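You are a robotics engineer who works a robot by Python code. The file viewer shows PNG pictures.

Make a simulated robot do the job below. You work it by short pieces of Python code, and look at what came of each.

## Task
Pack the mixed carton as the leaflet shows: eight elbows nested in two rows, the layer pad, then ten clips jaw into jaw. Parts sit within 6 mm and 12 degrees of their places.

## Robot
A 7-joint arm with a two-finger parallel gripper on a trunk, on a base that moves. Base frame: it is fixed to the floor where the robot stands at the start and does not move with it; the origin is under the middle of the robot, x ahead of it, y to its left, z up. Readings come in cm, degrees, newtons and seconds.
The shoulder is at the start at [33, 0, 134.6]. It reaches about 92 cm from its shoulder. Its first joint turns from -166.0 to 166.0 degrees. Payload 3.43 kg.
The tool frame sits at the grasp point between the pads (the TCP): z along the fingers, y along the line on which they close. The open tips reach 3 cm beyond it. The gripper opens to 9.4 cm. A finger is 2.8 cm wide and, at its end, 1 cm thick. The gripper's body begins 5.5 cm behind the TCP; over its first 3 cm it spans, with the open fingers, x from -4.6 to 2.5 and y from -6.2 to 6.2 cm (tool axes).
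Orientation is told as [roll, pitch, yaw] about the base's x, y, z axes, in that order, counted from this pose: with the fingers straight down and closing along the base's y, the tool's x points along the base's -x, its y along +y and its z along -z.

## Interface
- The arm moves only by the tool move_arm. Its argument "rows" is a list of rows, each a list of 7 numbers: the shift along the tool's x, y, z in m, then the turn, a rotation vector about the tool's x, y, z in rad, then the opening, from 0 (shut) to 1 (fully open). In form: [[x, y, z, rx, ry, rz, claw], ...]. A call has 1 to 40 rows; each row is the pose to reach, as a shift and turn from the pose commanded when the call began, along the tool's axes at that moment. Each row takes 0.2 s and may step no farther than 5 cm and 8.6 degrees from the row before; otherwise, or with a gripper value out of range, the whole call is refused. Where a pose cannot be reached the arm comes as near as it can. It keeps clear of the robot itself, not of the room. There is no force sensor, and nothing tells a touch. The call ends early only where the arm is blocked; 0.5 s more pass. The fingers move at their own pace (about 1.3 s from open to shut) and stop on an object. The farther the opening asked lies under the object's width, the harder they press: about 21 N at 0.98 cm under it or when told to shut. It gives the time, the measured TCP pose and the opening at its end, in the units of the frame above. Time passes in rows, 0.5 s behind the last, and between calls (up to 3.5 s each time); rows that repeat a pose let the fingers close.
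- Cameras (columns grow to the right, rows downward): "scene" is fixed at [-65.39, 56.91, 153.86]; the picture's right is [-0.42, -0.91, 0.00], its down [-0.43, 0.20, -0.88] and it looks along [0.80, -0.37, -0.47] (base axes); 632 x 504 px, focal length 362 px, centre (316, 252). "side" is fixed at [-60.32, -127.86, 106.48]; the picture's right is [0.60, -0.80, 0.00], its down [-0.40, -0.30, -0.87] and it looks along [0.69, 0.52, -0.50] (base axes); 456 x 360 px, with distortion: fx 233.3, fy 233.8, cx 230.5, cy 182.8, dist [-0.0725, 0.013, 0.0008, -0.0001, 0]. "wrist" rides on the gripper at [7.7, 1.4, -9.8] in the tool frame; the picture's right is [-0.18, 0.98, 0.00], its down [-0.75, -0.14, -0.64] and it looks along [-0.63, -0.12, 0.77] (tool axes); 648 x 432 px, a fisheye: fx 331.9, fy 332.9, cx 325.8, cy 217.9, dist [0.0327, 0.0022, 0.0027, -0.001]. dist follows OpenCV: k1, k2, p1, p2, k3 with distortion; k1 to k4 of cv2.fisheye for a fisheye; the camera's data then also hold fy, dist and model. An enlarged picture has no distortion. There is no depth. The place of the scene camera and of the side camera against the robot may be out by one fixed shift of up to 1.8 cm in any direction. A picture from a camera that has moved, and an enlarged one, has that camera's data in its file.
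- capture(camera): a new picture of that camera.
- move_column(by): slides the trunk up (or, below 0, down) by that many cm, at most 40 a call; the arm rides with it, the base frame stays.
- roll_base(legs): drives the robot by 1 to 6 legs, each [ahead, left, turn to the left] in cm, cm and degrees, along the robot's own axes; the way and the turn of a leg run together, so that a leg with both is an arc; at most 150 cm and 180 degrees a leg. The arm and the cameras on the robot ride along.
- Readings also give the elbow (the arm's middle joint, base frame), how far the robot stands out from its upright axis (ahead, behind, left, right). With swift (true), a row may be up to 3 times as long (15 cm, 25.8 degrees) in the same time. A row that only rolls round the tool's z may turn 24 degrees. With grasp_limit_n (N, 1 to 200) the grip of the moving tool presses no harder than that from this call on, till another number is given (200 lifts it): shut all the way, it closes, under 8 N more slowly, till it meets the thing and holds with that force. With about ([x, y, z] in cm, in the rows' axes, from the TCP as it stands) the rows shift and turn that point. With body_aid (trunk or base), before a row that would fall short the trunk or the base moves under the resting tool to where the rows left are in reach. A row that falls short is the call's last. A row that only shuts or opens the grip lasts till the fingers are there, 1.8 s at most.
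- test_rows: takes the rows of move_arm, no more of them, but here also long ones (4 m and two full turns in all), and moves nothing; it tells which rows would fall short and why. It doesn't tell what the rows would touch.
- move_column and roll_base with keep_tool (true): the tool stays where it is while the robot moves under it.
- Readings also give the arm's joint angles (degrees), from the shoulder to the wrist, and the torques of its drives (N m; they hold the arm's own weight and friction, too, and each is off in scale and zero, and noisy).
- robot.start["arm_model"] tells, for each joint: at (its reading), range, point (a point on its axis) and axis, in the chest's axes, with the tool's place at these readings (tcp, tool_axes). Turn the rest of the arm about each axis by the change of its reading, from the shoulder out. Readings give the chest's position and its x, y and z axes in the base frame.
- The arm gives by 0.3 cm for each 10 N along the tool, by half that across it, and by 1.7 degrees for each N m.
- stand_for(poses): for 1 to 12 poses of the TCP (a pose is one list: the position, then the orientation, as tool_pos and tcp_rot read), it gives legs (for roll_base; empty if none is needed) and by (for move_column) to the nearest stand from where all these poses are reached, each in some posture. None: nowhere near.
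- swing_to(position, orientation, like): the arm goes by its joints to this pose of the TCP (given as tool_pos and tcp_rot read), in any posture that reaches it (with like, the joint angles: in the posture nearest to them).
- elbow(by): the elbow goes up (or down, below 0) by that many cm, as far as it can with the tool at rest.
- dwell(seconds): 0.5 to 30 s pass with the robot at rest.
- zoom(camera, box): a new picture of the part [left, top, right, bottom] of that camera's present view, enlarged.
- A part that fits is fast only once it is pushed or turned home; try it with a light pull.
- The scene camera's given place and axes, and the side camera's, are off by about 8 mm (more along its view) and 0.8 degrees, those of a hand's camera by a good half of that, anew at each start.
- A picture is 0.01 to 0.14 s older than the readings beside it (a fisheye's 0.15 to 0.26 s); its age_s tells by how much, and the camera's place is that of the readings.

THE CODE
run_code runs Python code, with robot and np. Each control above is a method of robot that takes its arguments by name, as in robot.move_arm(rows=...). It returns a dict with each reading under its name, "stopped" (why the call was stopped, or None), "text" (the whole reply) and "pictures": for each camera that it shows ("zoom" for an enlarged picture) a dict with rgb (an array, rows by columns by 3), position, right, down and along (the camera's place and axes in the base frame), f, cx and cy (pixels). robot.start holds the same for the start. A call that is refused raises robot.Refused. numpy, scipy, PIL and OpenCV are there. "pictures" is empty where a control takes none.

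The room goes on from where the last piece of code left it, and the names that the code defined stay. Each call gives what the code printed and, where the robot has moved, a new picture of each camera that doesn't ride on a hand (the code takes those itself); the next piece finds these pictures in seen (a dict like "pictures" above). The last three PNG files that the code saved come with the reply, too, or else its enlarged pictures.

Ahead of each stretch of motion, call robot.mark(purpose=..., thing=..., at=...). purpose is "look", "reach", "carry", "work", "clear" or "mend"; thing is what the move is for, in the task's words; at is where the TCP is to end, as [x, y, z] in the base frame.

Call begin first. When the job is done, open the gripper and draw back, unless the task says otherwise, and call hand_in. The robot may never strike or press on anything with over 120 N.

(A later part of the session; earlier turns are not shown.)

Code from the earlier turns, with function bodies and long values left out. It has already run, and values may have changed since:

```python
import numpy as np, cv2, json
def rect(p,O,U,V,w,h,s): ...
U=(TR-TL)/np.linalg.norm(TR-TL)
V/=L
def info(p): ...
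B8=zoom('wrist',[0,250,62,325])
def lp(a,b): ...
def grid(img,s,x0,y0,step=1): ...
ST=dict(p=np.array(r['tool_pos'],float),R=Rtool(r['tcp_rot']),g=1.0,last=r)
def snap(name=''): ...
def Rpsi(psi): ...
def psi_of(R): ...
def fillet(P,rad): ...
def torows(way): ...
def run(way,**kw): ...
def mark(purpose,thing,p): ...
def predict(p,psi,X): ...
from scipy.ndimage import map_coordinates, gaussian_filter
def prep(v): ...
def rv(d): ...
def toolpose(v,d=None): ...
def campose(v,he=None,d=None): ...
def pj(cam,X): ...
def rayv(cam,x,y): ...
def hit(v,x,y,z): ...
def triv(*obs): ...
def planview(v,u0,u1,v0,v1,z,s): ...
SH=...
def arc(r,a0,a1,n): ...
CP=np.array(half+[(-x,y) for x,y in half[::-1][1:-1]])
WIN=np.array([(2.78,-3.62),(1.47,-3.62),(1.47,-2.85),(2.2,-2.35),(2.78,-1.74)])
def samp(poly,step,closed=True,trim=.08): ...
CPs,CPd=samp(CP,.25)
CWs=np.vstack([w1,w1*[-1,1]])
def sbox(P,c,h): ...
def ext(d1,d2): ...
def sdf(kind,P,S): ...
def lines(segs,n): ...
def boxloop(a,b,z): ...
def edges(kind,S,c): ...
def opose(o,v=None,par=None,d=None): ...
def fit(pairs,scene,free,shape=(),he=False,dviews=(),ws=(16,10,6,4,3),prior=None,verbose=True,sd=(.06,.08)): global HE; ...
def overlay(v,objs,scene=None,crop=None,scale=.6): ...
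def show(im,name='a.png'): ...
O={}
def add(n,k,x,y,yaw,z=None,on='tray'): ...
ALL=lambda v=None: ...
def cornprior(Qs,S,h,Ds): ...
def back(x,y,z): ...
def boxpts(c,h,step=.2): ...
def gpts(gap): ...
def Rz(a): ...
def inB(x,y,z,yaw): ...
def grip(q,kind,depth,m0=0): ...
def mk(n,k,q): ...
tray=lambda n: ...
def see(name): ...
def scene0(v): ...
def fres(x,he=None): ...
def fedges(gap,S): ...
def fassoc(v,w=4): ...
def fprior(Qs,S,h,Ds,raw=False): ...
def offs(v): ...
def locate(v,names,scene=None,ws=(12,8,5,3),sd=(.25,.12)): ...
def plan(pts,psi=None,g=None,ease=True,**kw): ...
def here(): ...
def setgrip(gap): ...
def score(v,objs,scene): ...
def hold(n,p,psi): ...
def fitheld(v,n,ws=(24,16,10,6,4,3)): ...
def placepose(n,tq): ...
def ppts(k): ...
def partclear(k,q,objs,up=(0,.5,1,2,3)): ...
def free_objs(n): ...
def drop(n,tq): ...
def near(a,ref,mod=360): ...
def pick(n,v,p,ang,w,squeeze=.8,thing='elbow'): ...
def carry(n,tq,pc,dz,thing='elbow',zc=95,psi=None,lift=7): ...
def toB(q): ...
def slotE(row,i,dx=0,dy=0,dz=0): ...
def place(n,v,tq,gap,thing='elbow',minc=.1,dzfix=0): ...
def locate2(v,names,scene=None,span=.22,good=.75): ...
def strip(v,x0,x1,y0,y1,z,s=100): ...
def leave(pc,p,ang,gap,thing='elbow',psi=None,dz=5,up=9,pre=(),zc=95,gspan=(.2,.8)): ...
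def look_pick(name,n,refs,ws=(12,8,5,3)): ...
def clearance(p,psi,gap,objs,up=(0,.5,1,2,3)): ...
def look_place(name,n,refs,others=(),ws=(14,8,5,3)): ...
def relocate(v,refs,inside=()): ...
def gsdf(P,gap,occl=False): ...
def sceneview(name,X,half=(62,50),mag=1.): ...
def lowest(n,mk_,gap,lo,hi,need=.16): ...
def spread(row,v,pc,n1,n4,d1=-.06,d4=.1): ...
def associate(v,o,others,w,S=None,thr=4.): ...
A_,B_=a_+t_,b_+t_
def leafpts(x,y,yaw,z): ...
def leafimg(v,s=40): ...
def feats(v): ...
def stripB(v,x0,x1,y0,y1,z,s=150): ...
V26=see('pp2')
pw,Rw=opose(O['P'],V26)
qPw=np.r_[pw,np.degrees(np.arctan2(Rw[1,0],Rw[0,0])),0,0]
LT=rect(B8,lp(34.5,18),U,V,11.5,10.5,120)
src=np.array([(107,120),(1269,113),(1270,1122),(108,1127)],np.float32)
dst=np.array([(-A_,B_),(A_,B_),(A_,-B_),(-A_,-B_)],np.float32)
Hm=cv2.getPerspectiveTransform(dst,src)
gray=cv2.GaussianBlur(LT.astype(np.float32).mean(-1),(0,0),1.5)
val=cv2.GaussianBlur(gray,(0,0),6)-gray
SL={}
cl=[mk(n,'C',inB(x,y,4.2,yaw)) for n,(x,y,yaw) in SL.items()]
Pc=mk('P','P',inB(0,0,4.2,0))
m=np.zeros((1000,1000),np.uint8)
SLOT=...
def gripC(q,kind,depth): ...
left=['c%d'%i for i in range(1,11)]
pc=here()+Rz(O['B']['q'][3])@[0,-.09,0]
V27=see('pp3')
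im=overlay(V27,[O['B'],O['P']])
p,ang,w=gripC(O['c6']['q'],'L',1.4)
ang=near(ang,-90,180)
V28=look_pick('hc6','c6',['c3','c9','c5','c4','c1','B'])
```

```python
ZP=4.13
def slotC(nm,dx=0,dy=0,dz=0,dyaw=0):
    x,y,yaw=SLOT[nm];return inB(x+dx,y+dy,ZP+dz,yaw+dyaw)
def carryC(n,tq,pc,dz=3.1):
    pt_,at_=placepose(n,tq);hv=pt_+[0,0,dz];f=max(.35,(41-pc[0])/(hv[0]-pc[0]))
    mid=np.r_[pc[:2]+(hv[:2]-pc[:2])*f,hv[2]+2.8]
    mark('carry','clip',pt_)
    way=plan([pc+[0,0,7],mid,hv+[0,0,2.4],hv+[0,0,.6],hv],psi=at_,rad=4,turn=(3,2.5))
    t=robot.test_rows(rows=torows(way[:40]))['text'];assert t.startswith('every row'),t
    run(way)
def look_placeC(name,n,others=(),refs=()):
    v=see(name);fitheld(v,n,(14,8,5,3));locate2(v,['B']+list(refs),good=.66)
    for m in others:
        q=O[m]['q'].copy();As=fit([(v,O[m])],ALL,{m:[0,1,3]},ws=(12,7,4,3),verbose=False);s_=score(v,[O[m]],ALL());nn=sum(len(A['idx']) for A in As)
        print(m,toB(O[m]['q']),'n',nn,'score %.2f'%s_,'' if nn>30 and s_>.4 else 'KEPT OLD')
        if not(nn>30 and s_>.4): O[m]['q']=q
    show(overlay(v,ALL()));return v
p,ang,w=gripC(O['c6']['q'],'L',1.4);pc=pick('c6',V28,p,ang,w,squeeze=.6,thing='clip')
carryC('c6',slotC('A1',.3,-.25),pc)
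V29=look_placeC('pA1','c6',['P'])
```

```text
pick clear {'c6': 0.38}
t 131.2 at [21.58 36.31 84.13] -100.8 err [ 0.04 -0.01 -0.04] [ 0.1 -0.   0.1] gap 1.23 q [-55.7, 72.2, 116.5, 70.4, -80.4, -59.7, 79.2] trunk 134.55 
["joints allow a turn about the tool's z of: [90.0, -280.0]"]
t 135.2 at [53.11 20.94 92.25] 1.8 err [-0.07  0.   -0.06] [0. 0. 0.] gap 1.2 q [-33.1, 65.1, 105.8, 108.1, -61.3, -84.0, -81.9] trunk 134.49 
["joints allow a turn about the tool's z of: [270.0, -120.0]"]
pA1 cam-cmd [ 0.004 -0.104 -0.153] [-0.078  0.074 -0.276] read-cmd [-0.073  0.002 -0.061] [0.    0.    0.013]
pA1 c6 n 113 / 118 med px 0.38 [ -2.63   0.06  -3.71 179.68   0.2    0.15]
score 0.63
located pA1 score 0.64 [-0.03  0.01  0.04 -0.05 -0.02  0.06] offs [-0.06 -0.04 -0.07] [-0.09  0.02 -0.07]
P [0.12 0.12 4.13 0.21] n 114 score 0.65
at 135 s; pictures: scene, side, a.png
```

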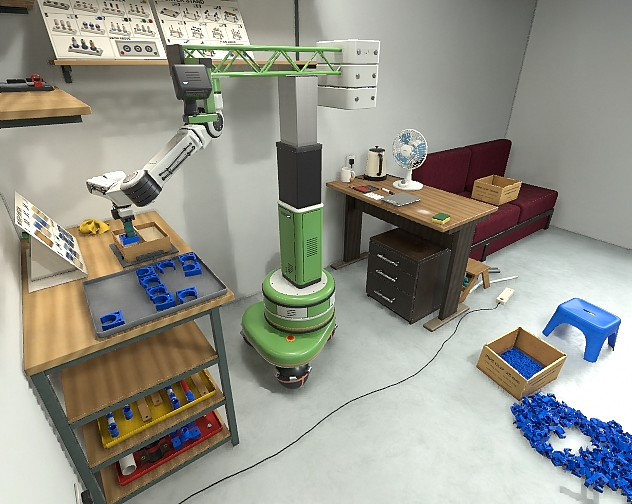

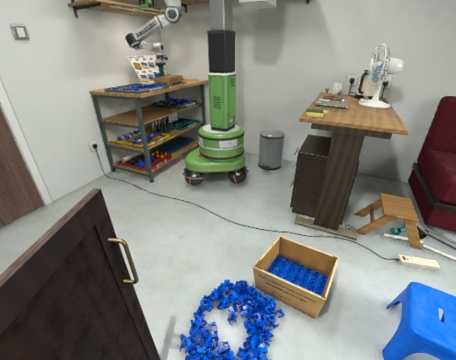

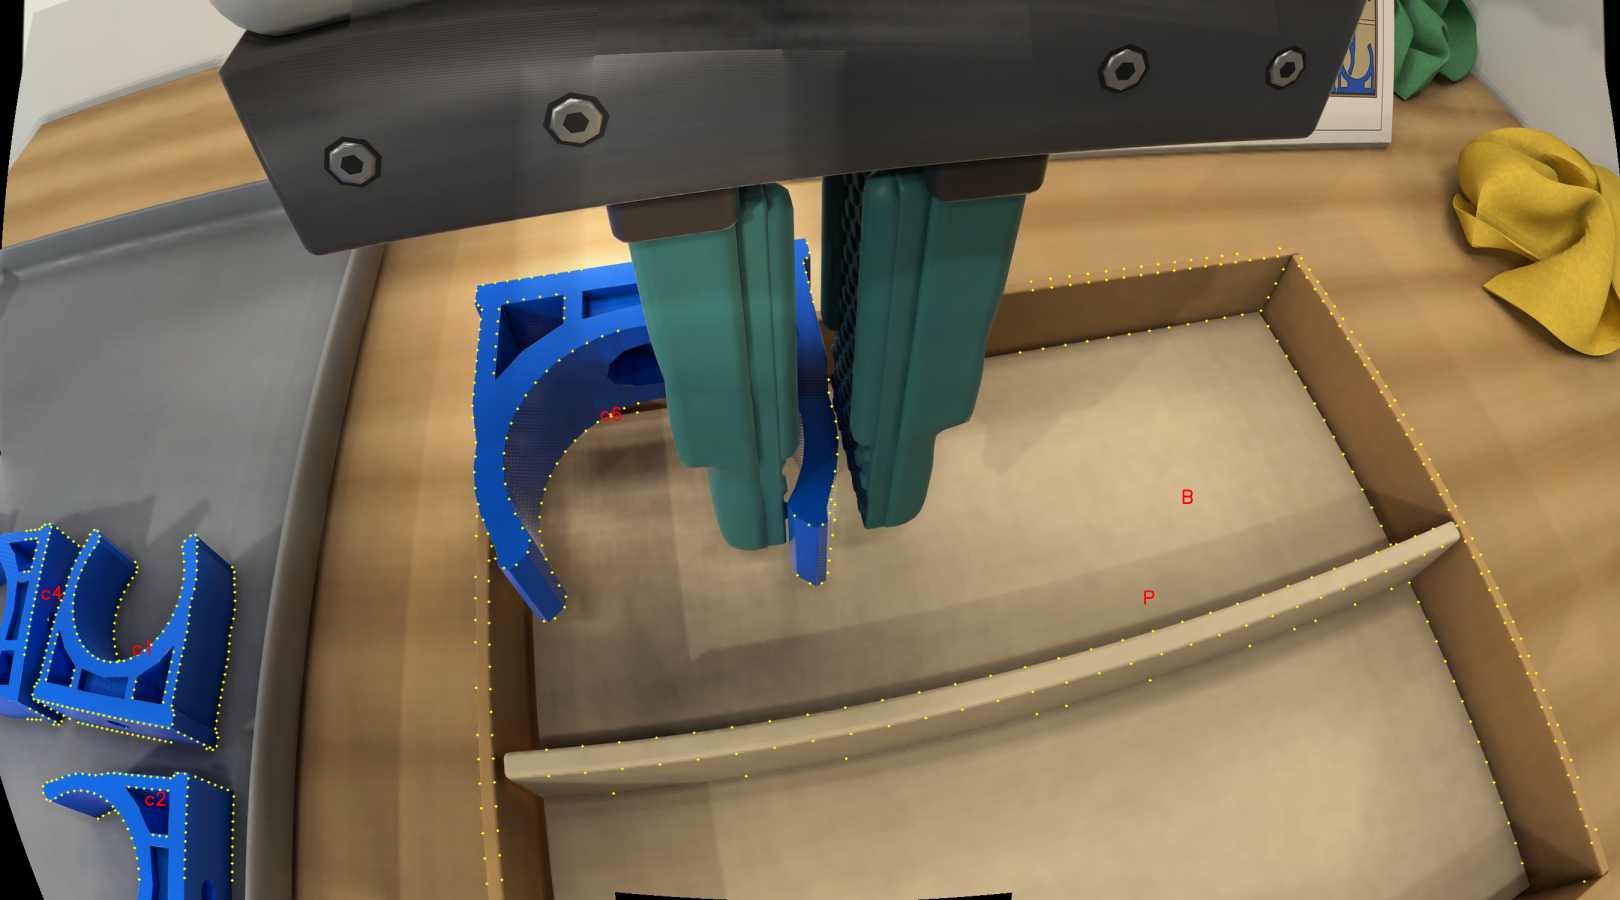

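```python
def placeC(n,v,nm,dx=0,dy=0,via=(0,0),gap=6.7,dyaw=0,need=.14,minc=.05,dzfix=0):
    dz,c=lowest(n,lambda dz:slotC(nm,dx,dy,dz,dyaw),gap,.06,1.6,need)
    tq=slotC(nm,dx,dy,dz,dyaw);pt_,at_=placepose(n,tq);dp,dr=offs(v);c2=partclear('C',tq,free_objs(n),up=(0,))
    vq=slotC(nm,dx+via[0],dy+via[1],dz,dyaw);c3=partclear('C',vq,free_objs(n),up=(0,))
    print('release height %.2f'%dz,'fingers',c,'part',c2,'on the way',c3);assert min(list(c3.values())+[9])>minc
    pc=pt_-dp+[0,0,dzfix];pv=pc+(vq[:3]-tq[:3]);h=here()[2]-pc[2];mark('carry','clip',pt_)
    pts=[pv+[0,0,h-.2]]+([pv+[0,0,.9],pc+[0,0,.25]] if np.any(via) else [])+[pc]
    way=plan(pts,psi=at_-dr[2],rad=.2,turn=(0,h-.3),v0=.25,vmax=.8)
    run(way+[(pc,at_-dr[2],gap/9.4)]);drop(n,slotC(nm,dx,dy,0,dyaw));return pc
O['P']['q'][:2]=inB(.05,.12,0,0)[:2]
pc=placeC('c6',V29,'A1',-.04,.09,via=(.3,-.3),gap=1.8)
p,ang,w=gripC(O['c8']['q'],'R',1.4);ang=near(ang,-90,180)
leave(pc,p,ang,2.1,thing='clip',dz=4,up=6,zc=94)
V30=look_pick('hc8','c8',['c2','c7','c1','B'])
```

```text
release height 0.06 fingers {'P': 0.77} part {'B': 0.1} on the way {'B': 0.4}
t 137.2 at [52.83 21.27 89.15] 2.2 err [-0.01  0.07  0.06] [-0.1 -0.   0.1] gap 1.81 q [-33.4, 62.7, 107.8, 104.6, -58.8, -81.6, -80.2] trunk 134.49 
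["joints allow a turn about the tool's z of: [270.0, -130.0]"]
t 140.9 at [32.27  7.39 88.11] -96.4 err [ 0.06  0.03 -0.14] [ 0.1 -0.2 -0.1] gap 2.09 q [-58.2, 84.6, 141.2, 130.6, -47.2, -58.0, 8.7] trunk 134.48 
["joints allow a turn about the tool's z of: [10.0, -270.0]"]
hc8 cam-cmd [ 0.065 -0.037 -0.147] [ 0.165 -0.114 -0.254] read-cmd [ 0.063  0.031 -0.135] [ 0.077 -0.21  -0.124]
located hc8 score 0.65 [ 0.07 -0.12  0.08  0.    0.02  0.01] offs [ 0.14 -0.13 -0.06] [ 0.12 -0.14 -0.18]
hc8 c8 n 128 / 133 med px 0.52 [31.98  4.78 80.26 83.48  0.    0.  ]
score 0.56 moved [ 0.   -0.    0.   -0.14  0.    0.  ]
at 141 s; pictures: scene, side, a.png
```

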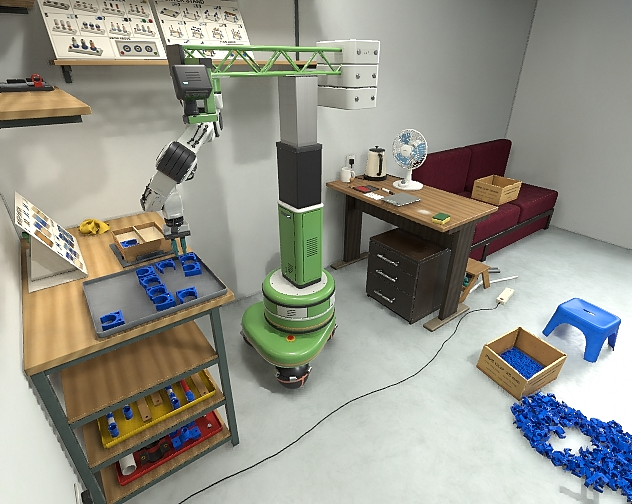

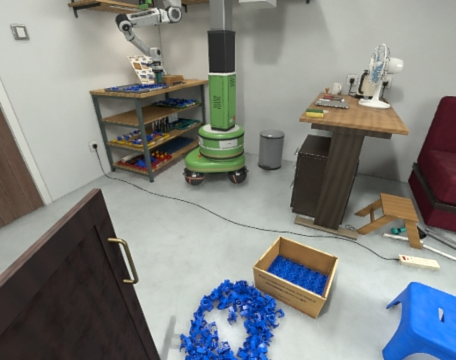

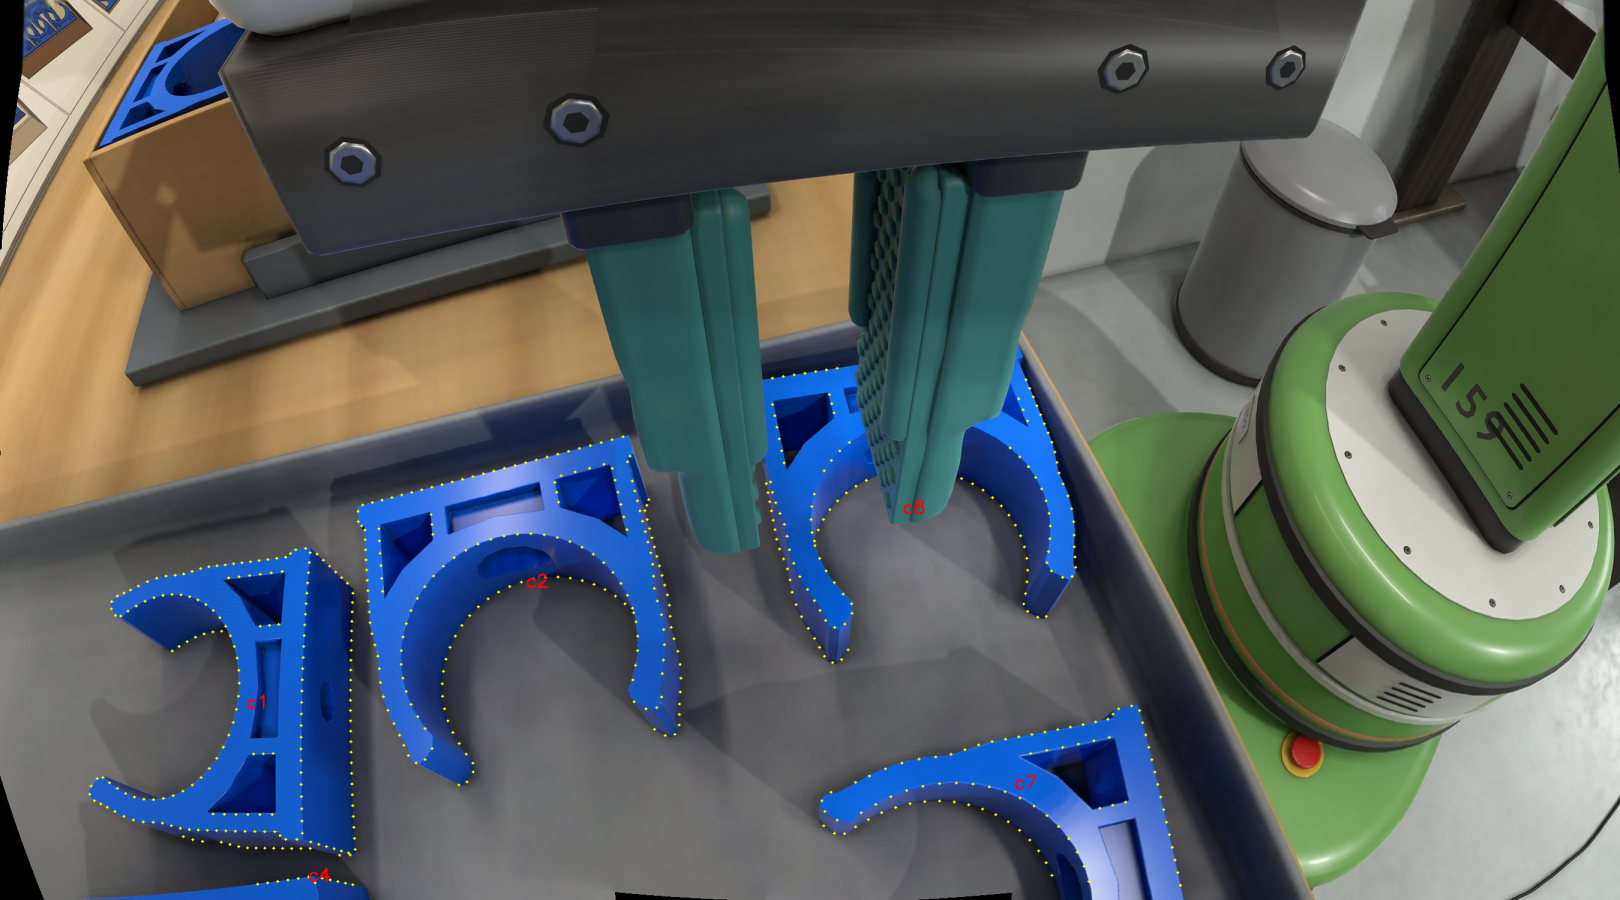

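```python
p,ang,w=gripC(O['c8']['q'],'R',1.4);pc=pick('c8',V30,p,ang,w,squeeze=.55,thing='clip')
carryC('c8',slotC('A3',-.26,-.22),pc)
V31=look_placeC('pA3','c8',['c6','P'])
```

```text
pick clear {'c2': 1.06, 'c8': 0.4}
t 143.3 at [32.14  7.51 84.16] -96.3 err [ 0.05 -0.07 -0.01] [ 0.1 -0.2 -0.2] gap 1.21 q [-57.8, 80.3, 144.0, 124.8, -44.2, -55.9, 9.8] trunk 134.48 
["joints allow a turn about the tool's z of: [170.0, -260.0]"]
t 147.1 at [61.06 21.22 92.25] 1.8 err [ 0.12 -0.12  0.07] [-0.   0.1 -0.1] gap 1.2 q [-21.3, 54.0, 92.2, 100.5, -54.2, -94.5, -80.1] trunk 134.49 
["joints allow a turn about the tool's z of: [260.0, -110.0]"]
pA3 cam-cmd [-0.014 -0.198  0.067] [-0.136  0.178 -0.3  ] read-cmd [ 0.119 -0.121  0.069] [-0.003  0.1   -0.087]
pA3 c8 n 81 / 84 med px 0.39 [  2.64   0.09  -3.77 180.16   0.11   0.02]
score 0.62
located pA3 score 0.77 [ 0.07  0.02  0.33  0.01 -0.01  0.07] offs [ 0.12 -0.14  0.4 ] [-0.06  0.13 -0.12]
c6 [ -6.87   4.74   4.13 179.99] n 203 score 0.59 
P [0.09 0.11 4.13 0.23] n 101 score 0.65
at 147 s; pictures: scene, side, a.png
```

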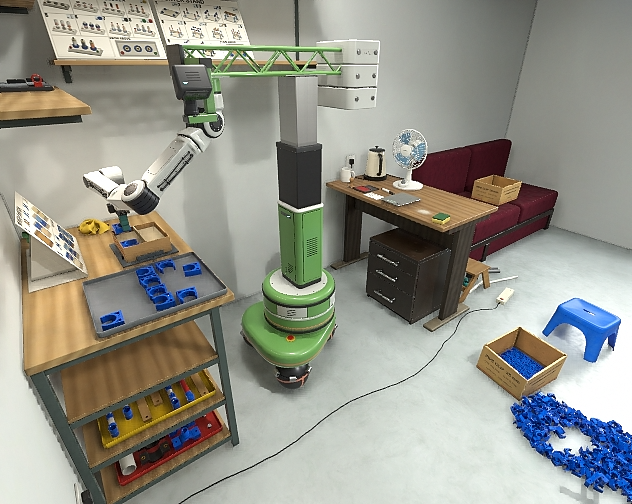

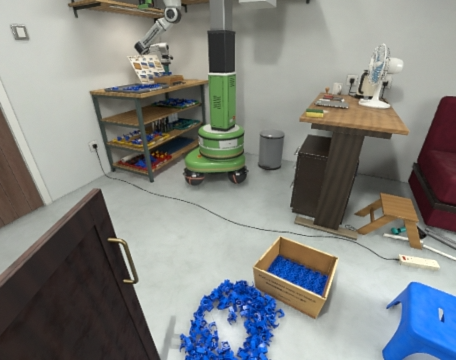

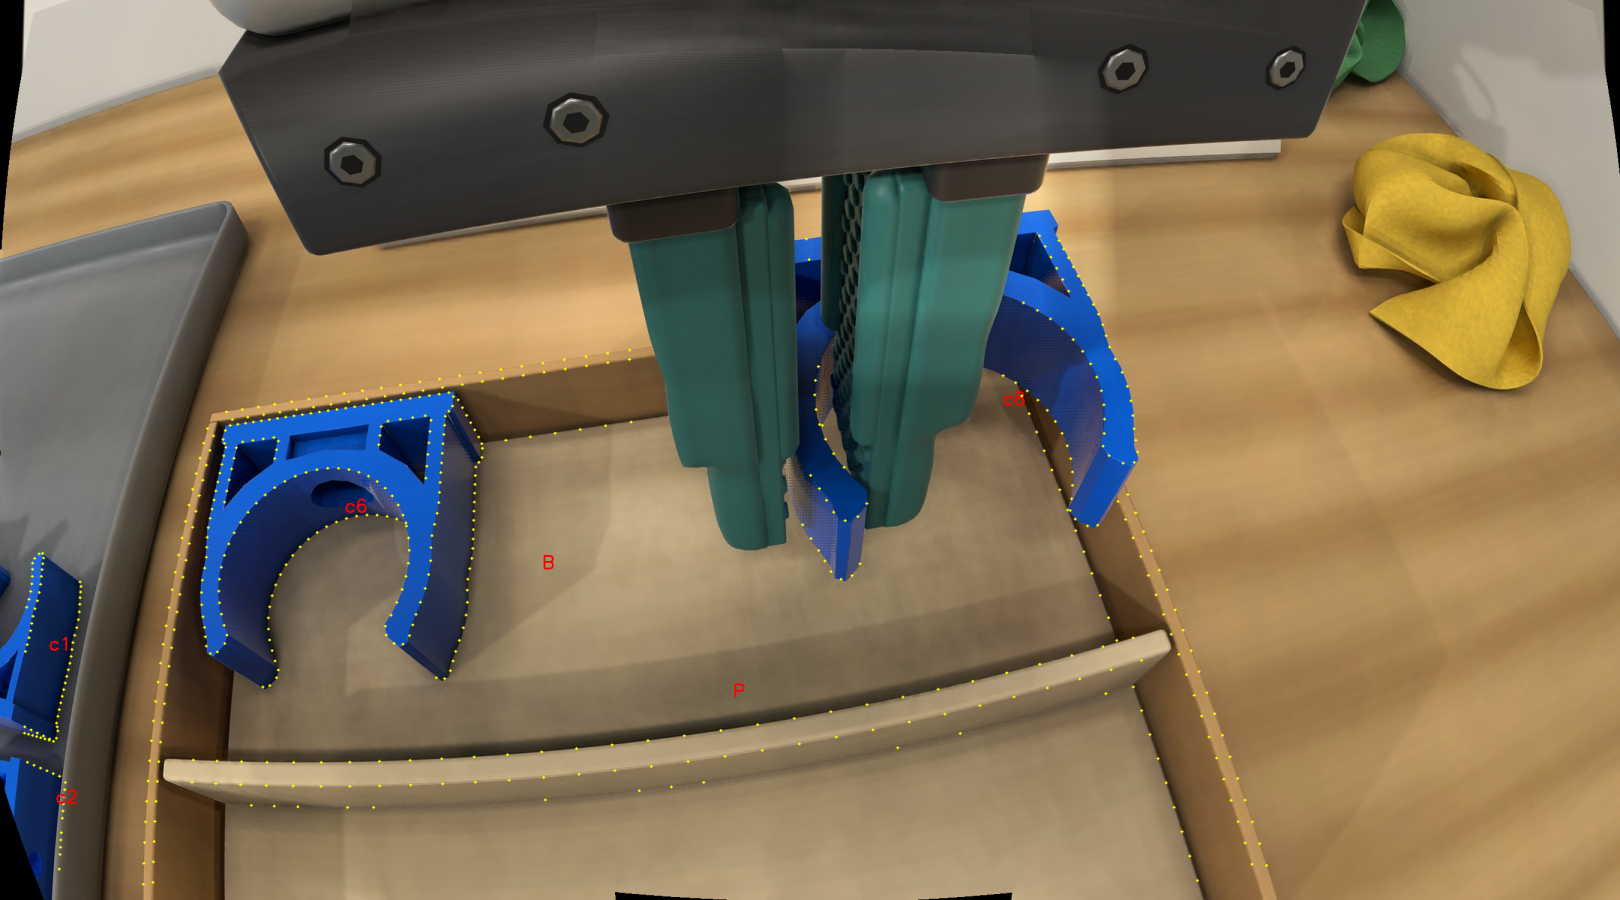

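```python
pc=placeC('c8',V31,'A3',.04,.09,via=(-.3,-.3),gap=1.8,dzfix=offs(V31)[0][2]+.03)
p,ang,w=gripC(O['c4']['q'],'W',.6);ang=near(ang,-90,180)
leave(pc,p,ang,w+.9,thing='clip',dz=3.5,up=6,zc=94)
V32=look_pick('hc4','c4',['c2','c7','c1','c5','c9'])
```

```text
release height 0.06 fingers {'P': 0.83} part {'B': 0.1} on the way {'B': 0.4}
t 149.0 at [61.21 21.59 89.17] 1.7 err [ 0.02 -0.07 -0.12] [-0.1  0.1 -0. ] gap 1.8 q [-21.2, 52.3, 94.2, 96.2, -52.1, -90.7, -77.9] trunk 134.56 
["joints allow a turn about the tool's z of: [260.0, -130.0]"]
t 152.7 at [25.1  21.82 88.41] -86.3 err [ 0.12 -0.02 -0.11] [-0.1 -0.3  0.5] gap 7.22 q [-69.6, 79.9, 123.8, 106.7, -68.6, -61.5, 40.4] trunk 134.32 
["joints allow a turn about the tool's z of: [40.0, -270.0]"]
hc4 cam-cmd [ 0.054 -0.002 -0.122] [ 0.051 -0.325  0.108] read-cmd [ 0.125 -0.017 -0.105] [-0.079 -0.306  0.469]
located hc4 score 0.71 [-0.05  0.    0.19 -0.07  0.02 -0.07] offs [ 0.04 -0.01  0.08] [-0.08 -0.29  0.22]
hc4 c4 n 179 / 185 med px 0.49 [23.06 21.68 80.26 93.68  0.    0.  ]
score 0.62 moved [-0.   -0.    0.   -0.05  0.    0.  ]
at 153 s; pictures: scene, side, a.png
```

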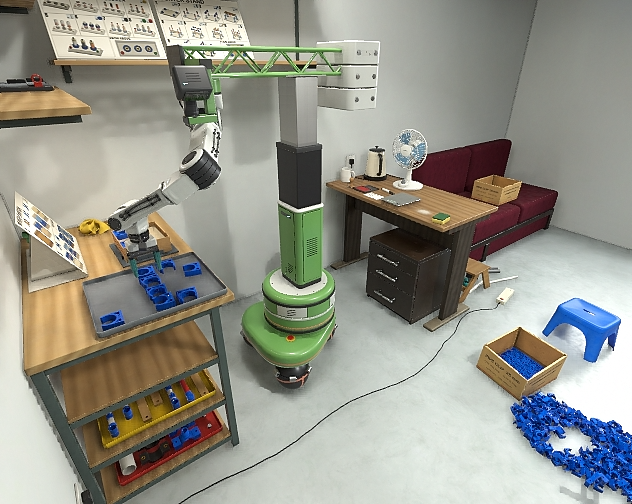

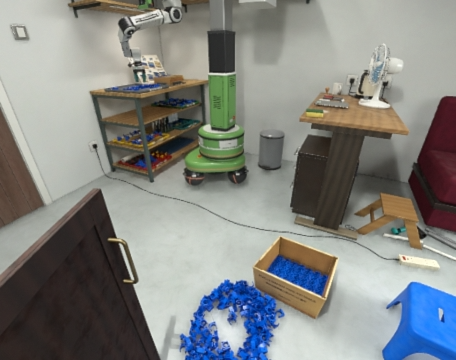

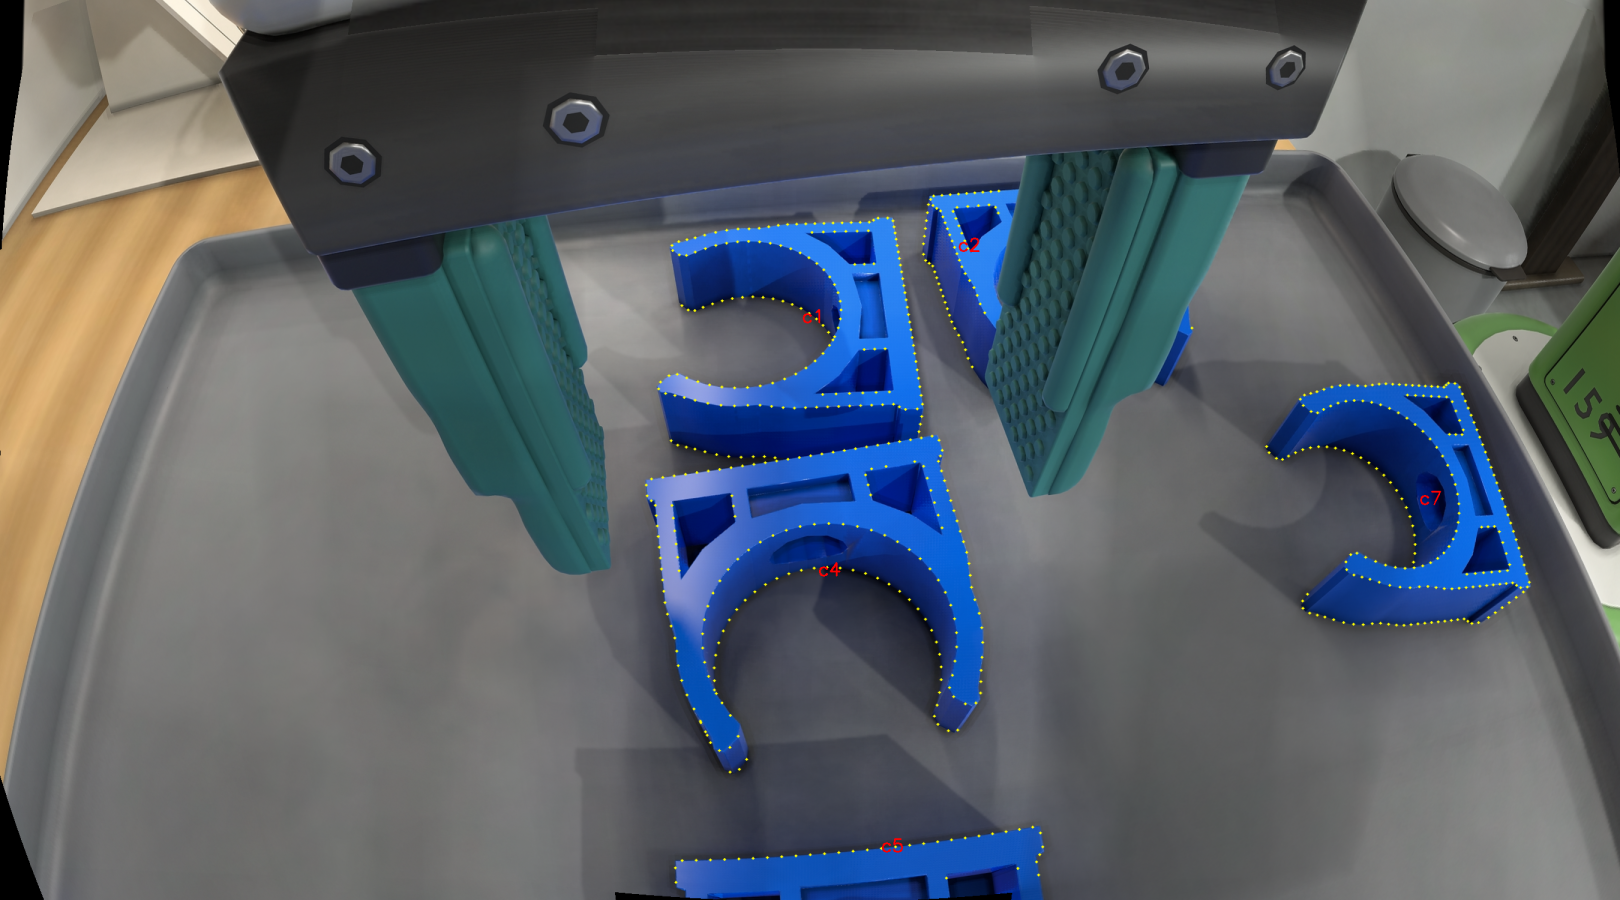

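```python
offs_raw=offs
def offs(v):
    a,b=offs_raw(v);a=a.copy();a[2]=-.05;return a,b
def carryC(n,tq,pc,dz=3.1):
    pt_,at_=placepose(n,tq);hv=pt_+[0,0,dz];f=max(.35,(41-pc[0])/(hv[0]-pc[0]))
    mid=np.r_[pc[:2]+(hv[:2]-pc[:2])*f,hv[2]+2.8]
    mark('carry','clip',pt_)
    way=plan([pc+[0,0,7],mid,hv+[0,0,2.4],hv+[0,0,.6],hv],psi=at_,rad=4,turn=(3,2.5))
    a,b=way[-2],way[-1];way.insert(-1,(b[0]+(a[0]-b[0])*.25,b[1],b[2]))
    t=robot.test_rows(rows=torows(way[:40]))['text'];assert t.startswith('every row'),t
    run(way)
p,ang,w=gripC(O['c4']['q'],'W',.55);pc=pick('c4',V32,p,ang,w,squeeze=.65,thing='clip')
carryC('c4',slotC('A2',-.08,-.15),pc)
V33=look_placeC('pA2','c4',['c6','c8','P']);print(offs_raw(V33))
```

```text
pick clear {'c4': 0.36}
t 154.4 at [25.06 21.82 85.01] -86.5 err [-0.13 -0.06  0.01] [ 0.1 -0.1  0. ] gap 6.53 q [-69.0, 76.5, 125.9, 102.8, -65.7, -59.6, 41.6] trunk 134.32 
["joints allow a turn about the tool's z of: [80.0, -280.0]"]
t 158.1 at [56.92 23.21 93.1 ] 1.8 err [-0.01 -0.08  0.14] [ 0.3 -0.1 -0.2] gap 6.52 q [-28.1, 58.0, 95.7, 102.6, -57.3, -91.7, -77.3] trunk 134.6 
["joints allow a turn about the tool's z of: [260.0, -120.0]"]
pA2 cam-cmd [-0.067 -0.098  0.075] [ 0.346  0.036 -0.233] read-cmd [-0.006 -0.083  0.139] [ 0.303 -0.091 -0.187]
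pA2 c4 n 153 / 159 med px 0.42 [  0.01  -2.08  -4.69 180.05  -0.21   0.18]
score 0.59
located pA2 score 0.67 [ 0.12  0.07  0.02 -0.06  0.03  0.09] offs [ 0.08 -0.02 -0.05] [ 0.26  0.01 -0.12]
c6 [ -6.85   4.89   4.13 180.1 ] n 147 score 0.55 
c8 [  6.96   4.93   4.13 179.72] n 114 score 0.68 
P [0.1  0.26 4.13 0.17] n 79 score 0.67 
(array([ 0.085, -0.023,  0.123]), array([ 0.26 ,  0.007, -0.119]))
at 158 s; pictures: scene, side, a.png
```

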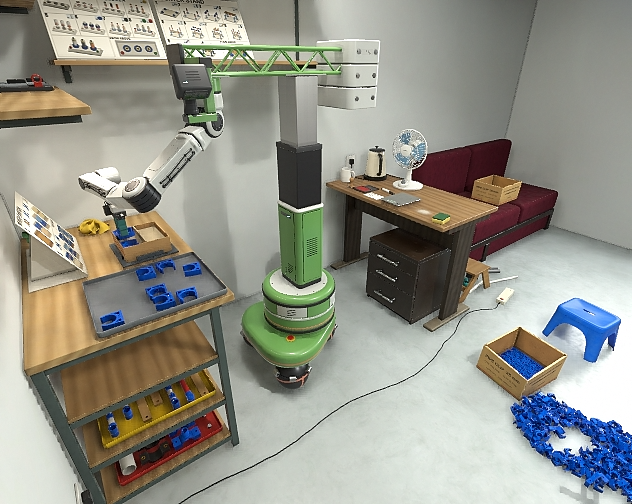

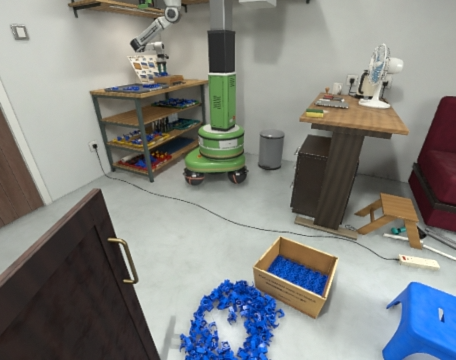

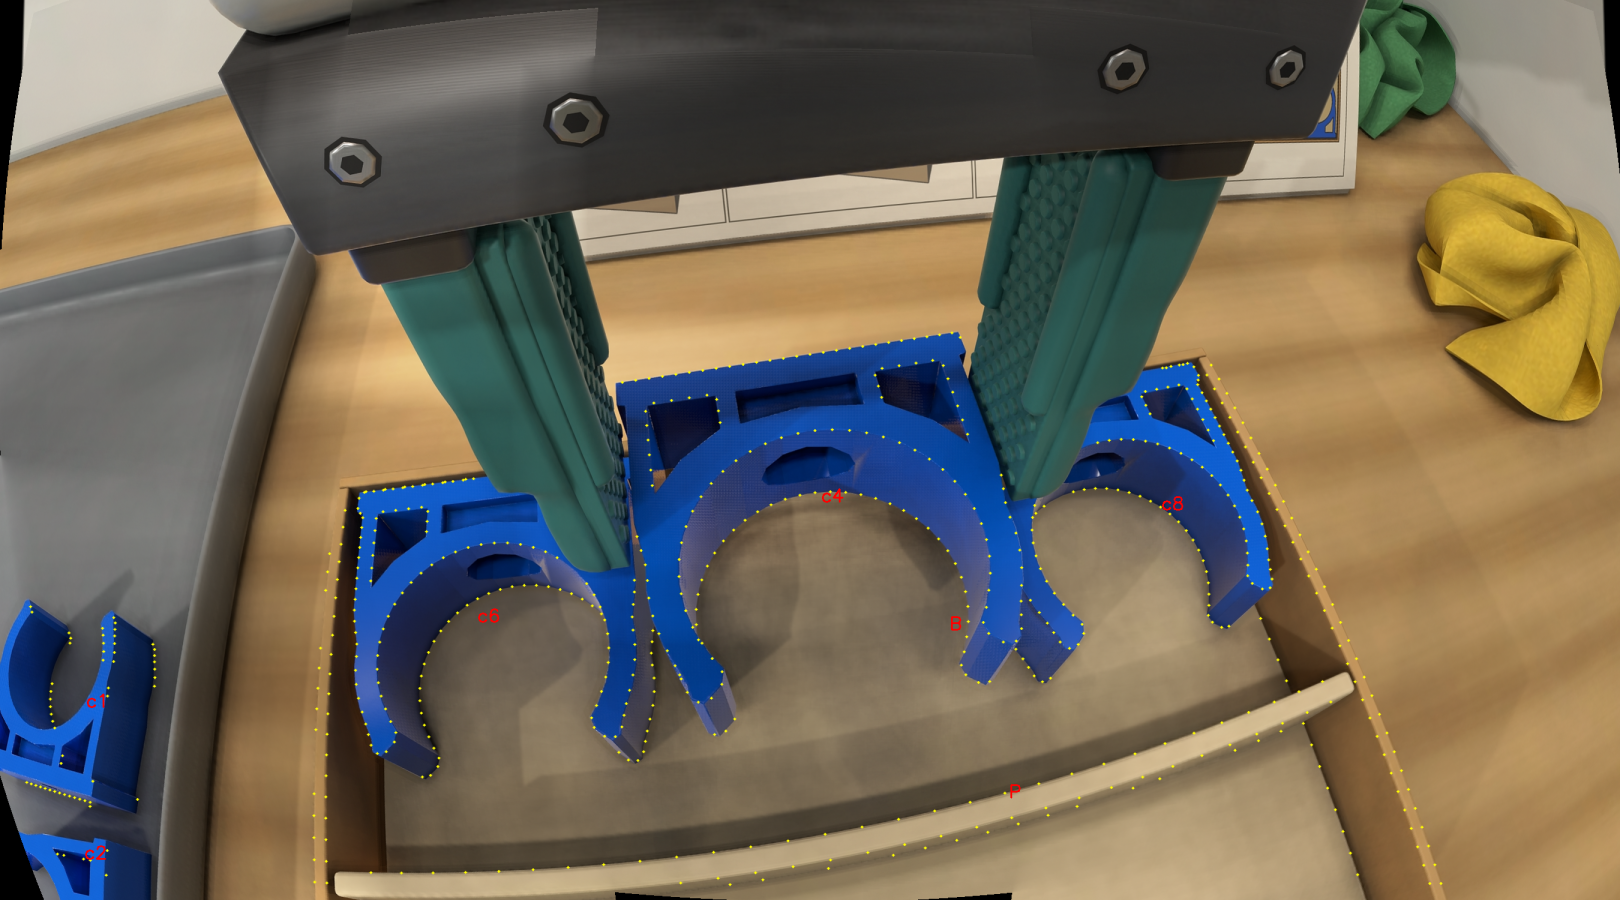

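```python
O['c6']['q']=inB(-6.87,4.74,ZP,180);O['P']['q']=inB(.09,.115,ZP,.2)
V33['d'][1]-=.15
_=fit([(V33,O[n]) for n in ('B','c6','P','c1')],ALL,{},dviews=(V33,),ws=(8,5,3,3),sd=(.25,.15));print(offs_raw(V33))
_=fit([(V33,O['c8'])],ALL,{'c8':[0,1,3]},ws=(12,7,4,3));print(toB(O['c8']['q']))
def look_placeC(name,n,others=(),refs=('P',)):
    v=see(name);fitheld(v,n,(14,8,5,3));locate2(v,['B']+list(refs),good=.62);print('raw offs',offs_raw(v)[0],{m:round(score(v,[O[m]],ALL()),2) for m in ['B']+list(refs)})
    for m in others:
        q=O[m]['q'].copy();As=fit([(v,O[m])],ALL,{m:[0,1,3]},ws=(14,8,4,3),verbose=False);s_=score(v,[O[m]],ALL());nn=sum(len(A['idx']) for A in As)
        print(m,toB(O[m]['q']),'n',nn,'score %.2f'%s_,'' if nn>30 and s_>.4 else 'KEPT OLD')
        if not(nn>30 and s_>.4): O[m]['q']=q
    show(overlay(v,ALL()));return v
show(overlay(V33,ALL()))
```

```text
pA2 B n 110 / 118 med px 0.31 [57.2  16.68 81.18  1.79  0.    0.  ]
pA2 c6 n 142 / 146 med px 0.87 [ 50.19  21.2   85.31 181.79   0.     0.  ]
pA2 P n 78 / 90 med px 0.61 [57.29 16.79 85.31  1.99  0.    0.  ]
pA2 c1 n 147 / 152 med px 0.62 [31.85 22.79 80.26 -4.16  0.    0.  ]
pA2 [ 0.063 -0.07   0.011 -0.074 -0.211  0.15 ]
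(array([ 0.027, -0.16 ,  0.118]), array([ 0.251, -0.238, -0.059]))
pA2 c8 n 116 / 116 med px 0.55 [ 63.99  21.71  85.31 181.48   0.     0.  ]
[  6.94   4.81   4.13 179.7 ]
at 158 s; pictures: a.png
```

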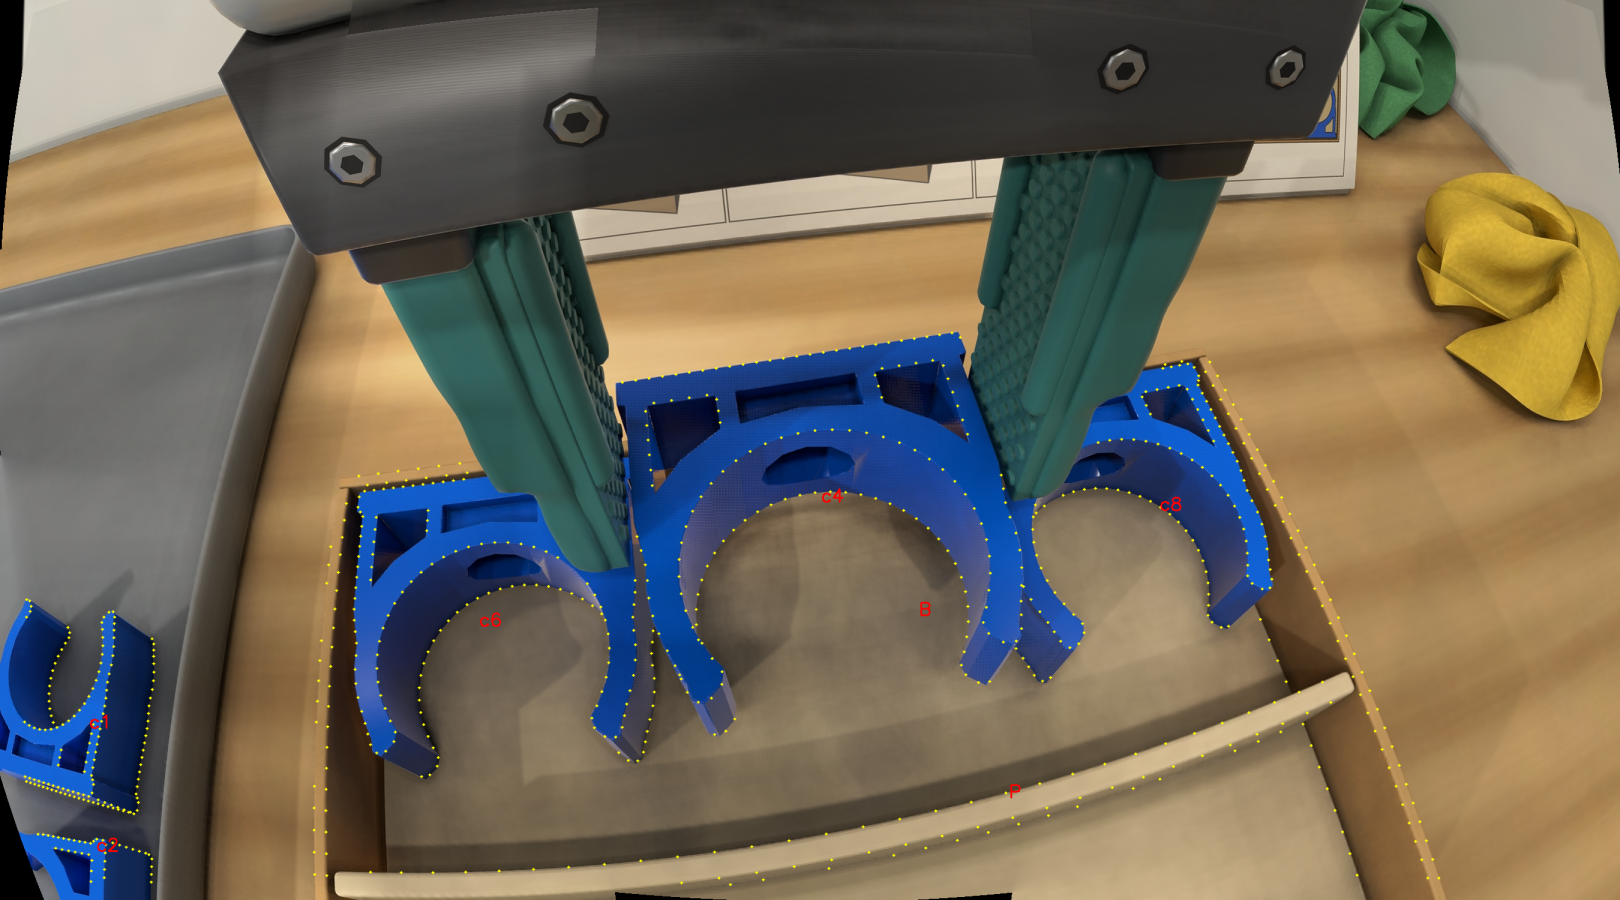

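```python
pc=placeC('c4',V33,'A2',.035,.10,via=(0,-.2),gap=6.98,need=.2)
V34=see('rA2');locate2(V34,['B','P','c6','c8'],good=.55);print(offs_raw(V34))
_=fit([(V34,O['c4'])],ALL,{'c4':[0,1,2,3,4,5]},ws=(14,8,4,3));print(toB(O['c4']['q']),O['c4']['q'][4:]);show(overlay(V34,ALL()),'b.png')
```

```text
release height 0.76 fingers {'B': 0.82, 'c6': 0.21, 'c8': 0.21} part {'B': 0.09, 'c6': 0.32, 'c8': 0.36} on the way {'B': 0.29, 'c6': 0.32, 'c8': 0.36}
t 159.8 at [56.99 23.66 90.81] 1.8 err [-0.06 -0.12 -0.03] [ 0.3 -0.1 -0.2] gap 7.01 q [-28.0, 56.4, 96.8, 99.5, -55.5, -89.4, -75.4] trunk 134.6 
["joints allow a turn about the tool's z of: [260.0, -130.0]"]
rA2 cam-cmd [-0.017 -0.071  0.023] [ 0.204  0.047 -0.381] read-cmd [-0.064 -0.122 -0.033] [ 0.303 -0.091 -0.192]
located rA2 score 0.57 [ 0.11 -0.   -0.06 -0.1  -0.1   0.11] offs [ 0.07 -0.1  -0.05] [ 0.15 -0.12 -0.17]
(array([ 0.071, -0.1  , -0.065]), array([ 0.155, -0.122, -0.173]))
rA2 c4 n 172 / 185 med px 0.44 [ 57.13  21.47  85.36 181.65  -0.04   0.01]
[  0.08   4.8    4.18 179.86] [-0.043  0.009]
at 160 s; pictures: scene, side, b.png
```

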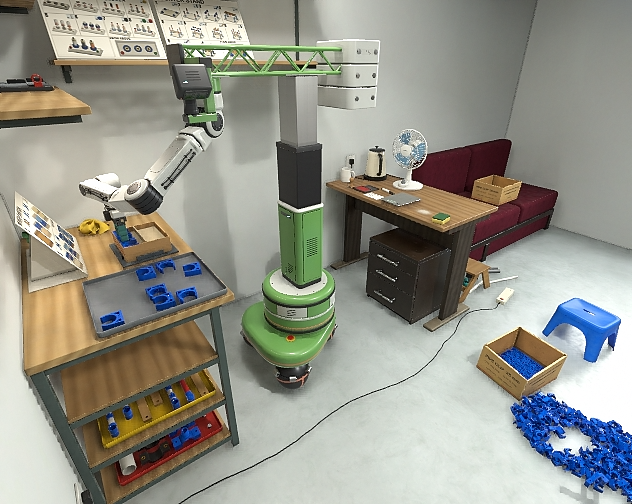

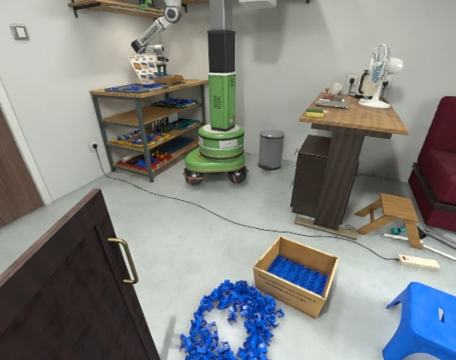

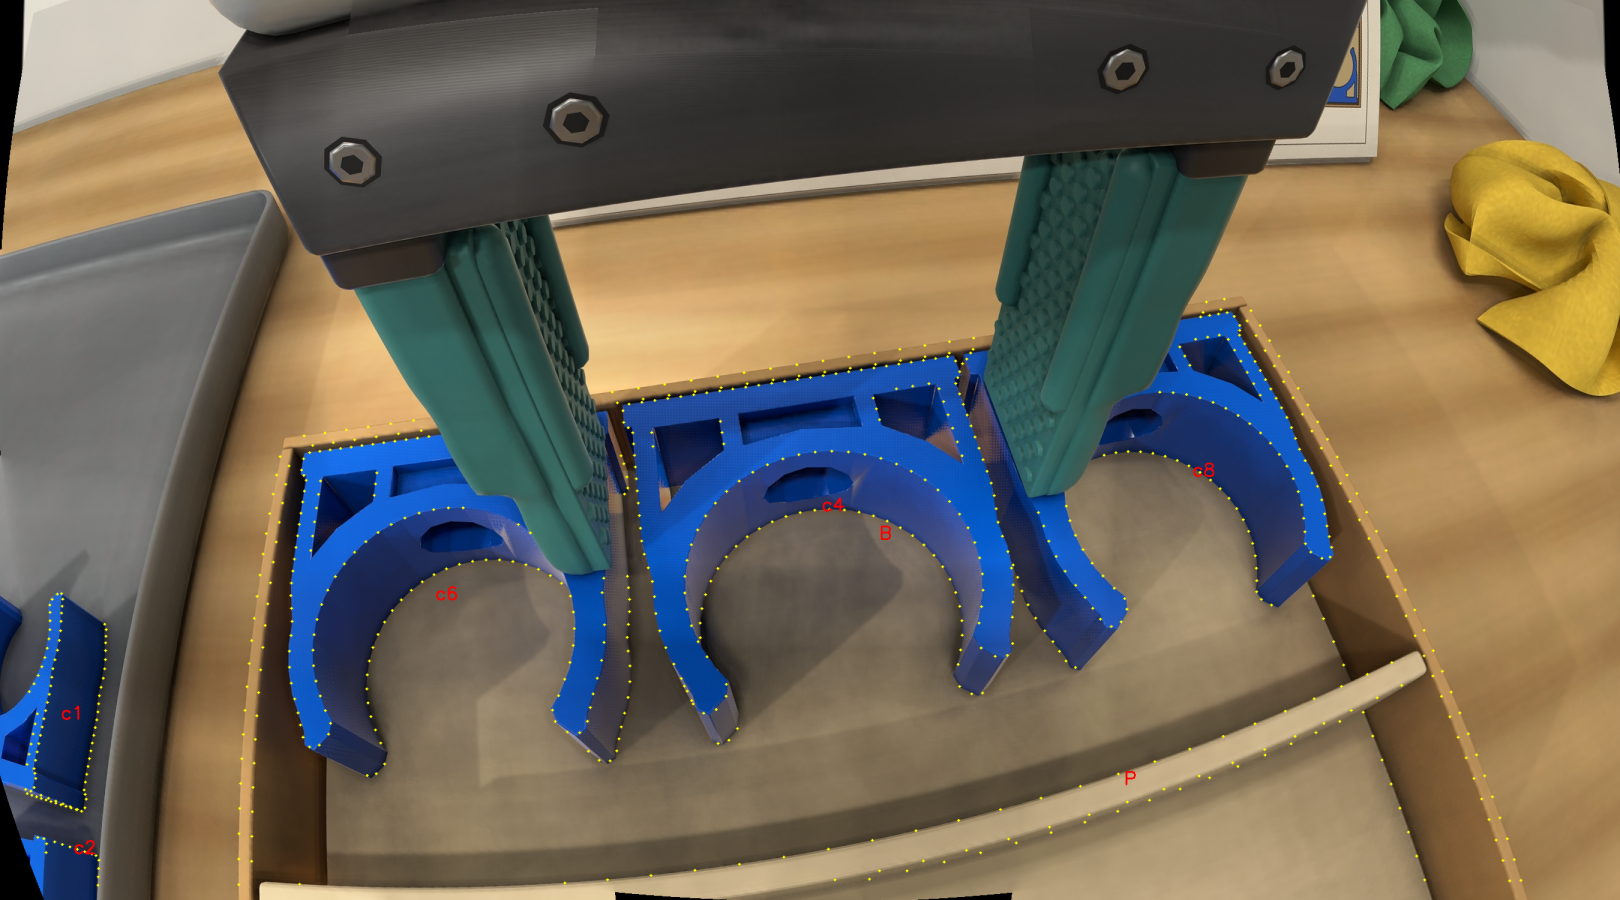

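```python
O['c4']['q'][[2,4,5]]=[O['c6']['q'][2],0,0];_=fit([(V34,O['c4'])],ALL,{'c4':[0,1,3]},ws=(4,3),verbose=False);print(toB(O['c4']['q']))
def leaveC(pc,n,ref,gap=7.4):
    p,ang,w=gripC(O[n]['q'],'W',.55);ang=near(ang,ref,180);h=p+[0,0,3.5]
    f=min(.7,(41-pc[0])/(h[0]-pc[0]));mid=np.r_[pc[:2]+(h[:2]-pc[:2])*f,94]
    way=plan([pc+[0,0,4.2],mid,h+[0,0,3],h],psi=ang,g=gap/9.4,rad=4,turn=(2,2),gspan=(.15,.7))
    t=robot.test_rows(rows=torows(way[:40]))['text'];assert t.startswith('every row'),t
    mark('reach','clip',p);run(way)
leaveC(pc,'c1',0)
V35=look_pick('hc1','c1',['c2','c5','c9','c3','B','c6'])
```

```text
[  0.08   4.83   4.13 179.94]
t 162.5 at [31.7  20.74 88.46] -4.2 err [ 0.07 -0.04 -0.14] [ 0.1 -0.4  0.5] gap 7.41 q [-70.5, 66.5, 115.8, 111.6, -57.9, -76.7, -46.5] trunk 134.44 
["joints allow a turn about the tool's z of: [120.0, -180.0]"]
hc1 cam-cmd [-0.19  -0.002 -0.143] [ 0.188 -0.203  0.081] read-cmd [ 0.07  -0.041 -0.135] [ 0.072 -0.406  0.458]
located hc1 score 0.58 [ 0.12  0.02  0.11  0.04  0.01 -0.07] offs [ 0.06  0.   -0.05] [ 0.17 -0.29  0.2 ]
hc1 c1 n 186 / 194 med px 0.53 [31.85 22.79 80.26 -4.14  0.    0.  ]
score 0.59 moved [-0.    0.    0.    0.02  0.    0.  ]
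at 163 s; pictures: scene, side, a.png
```

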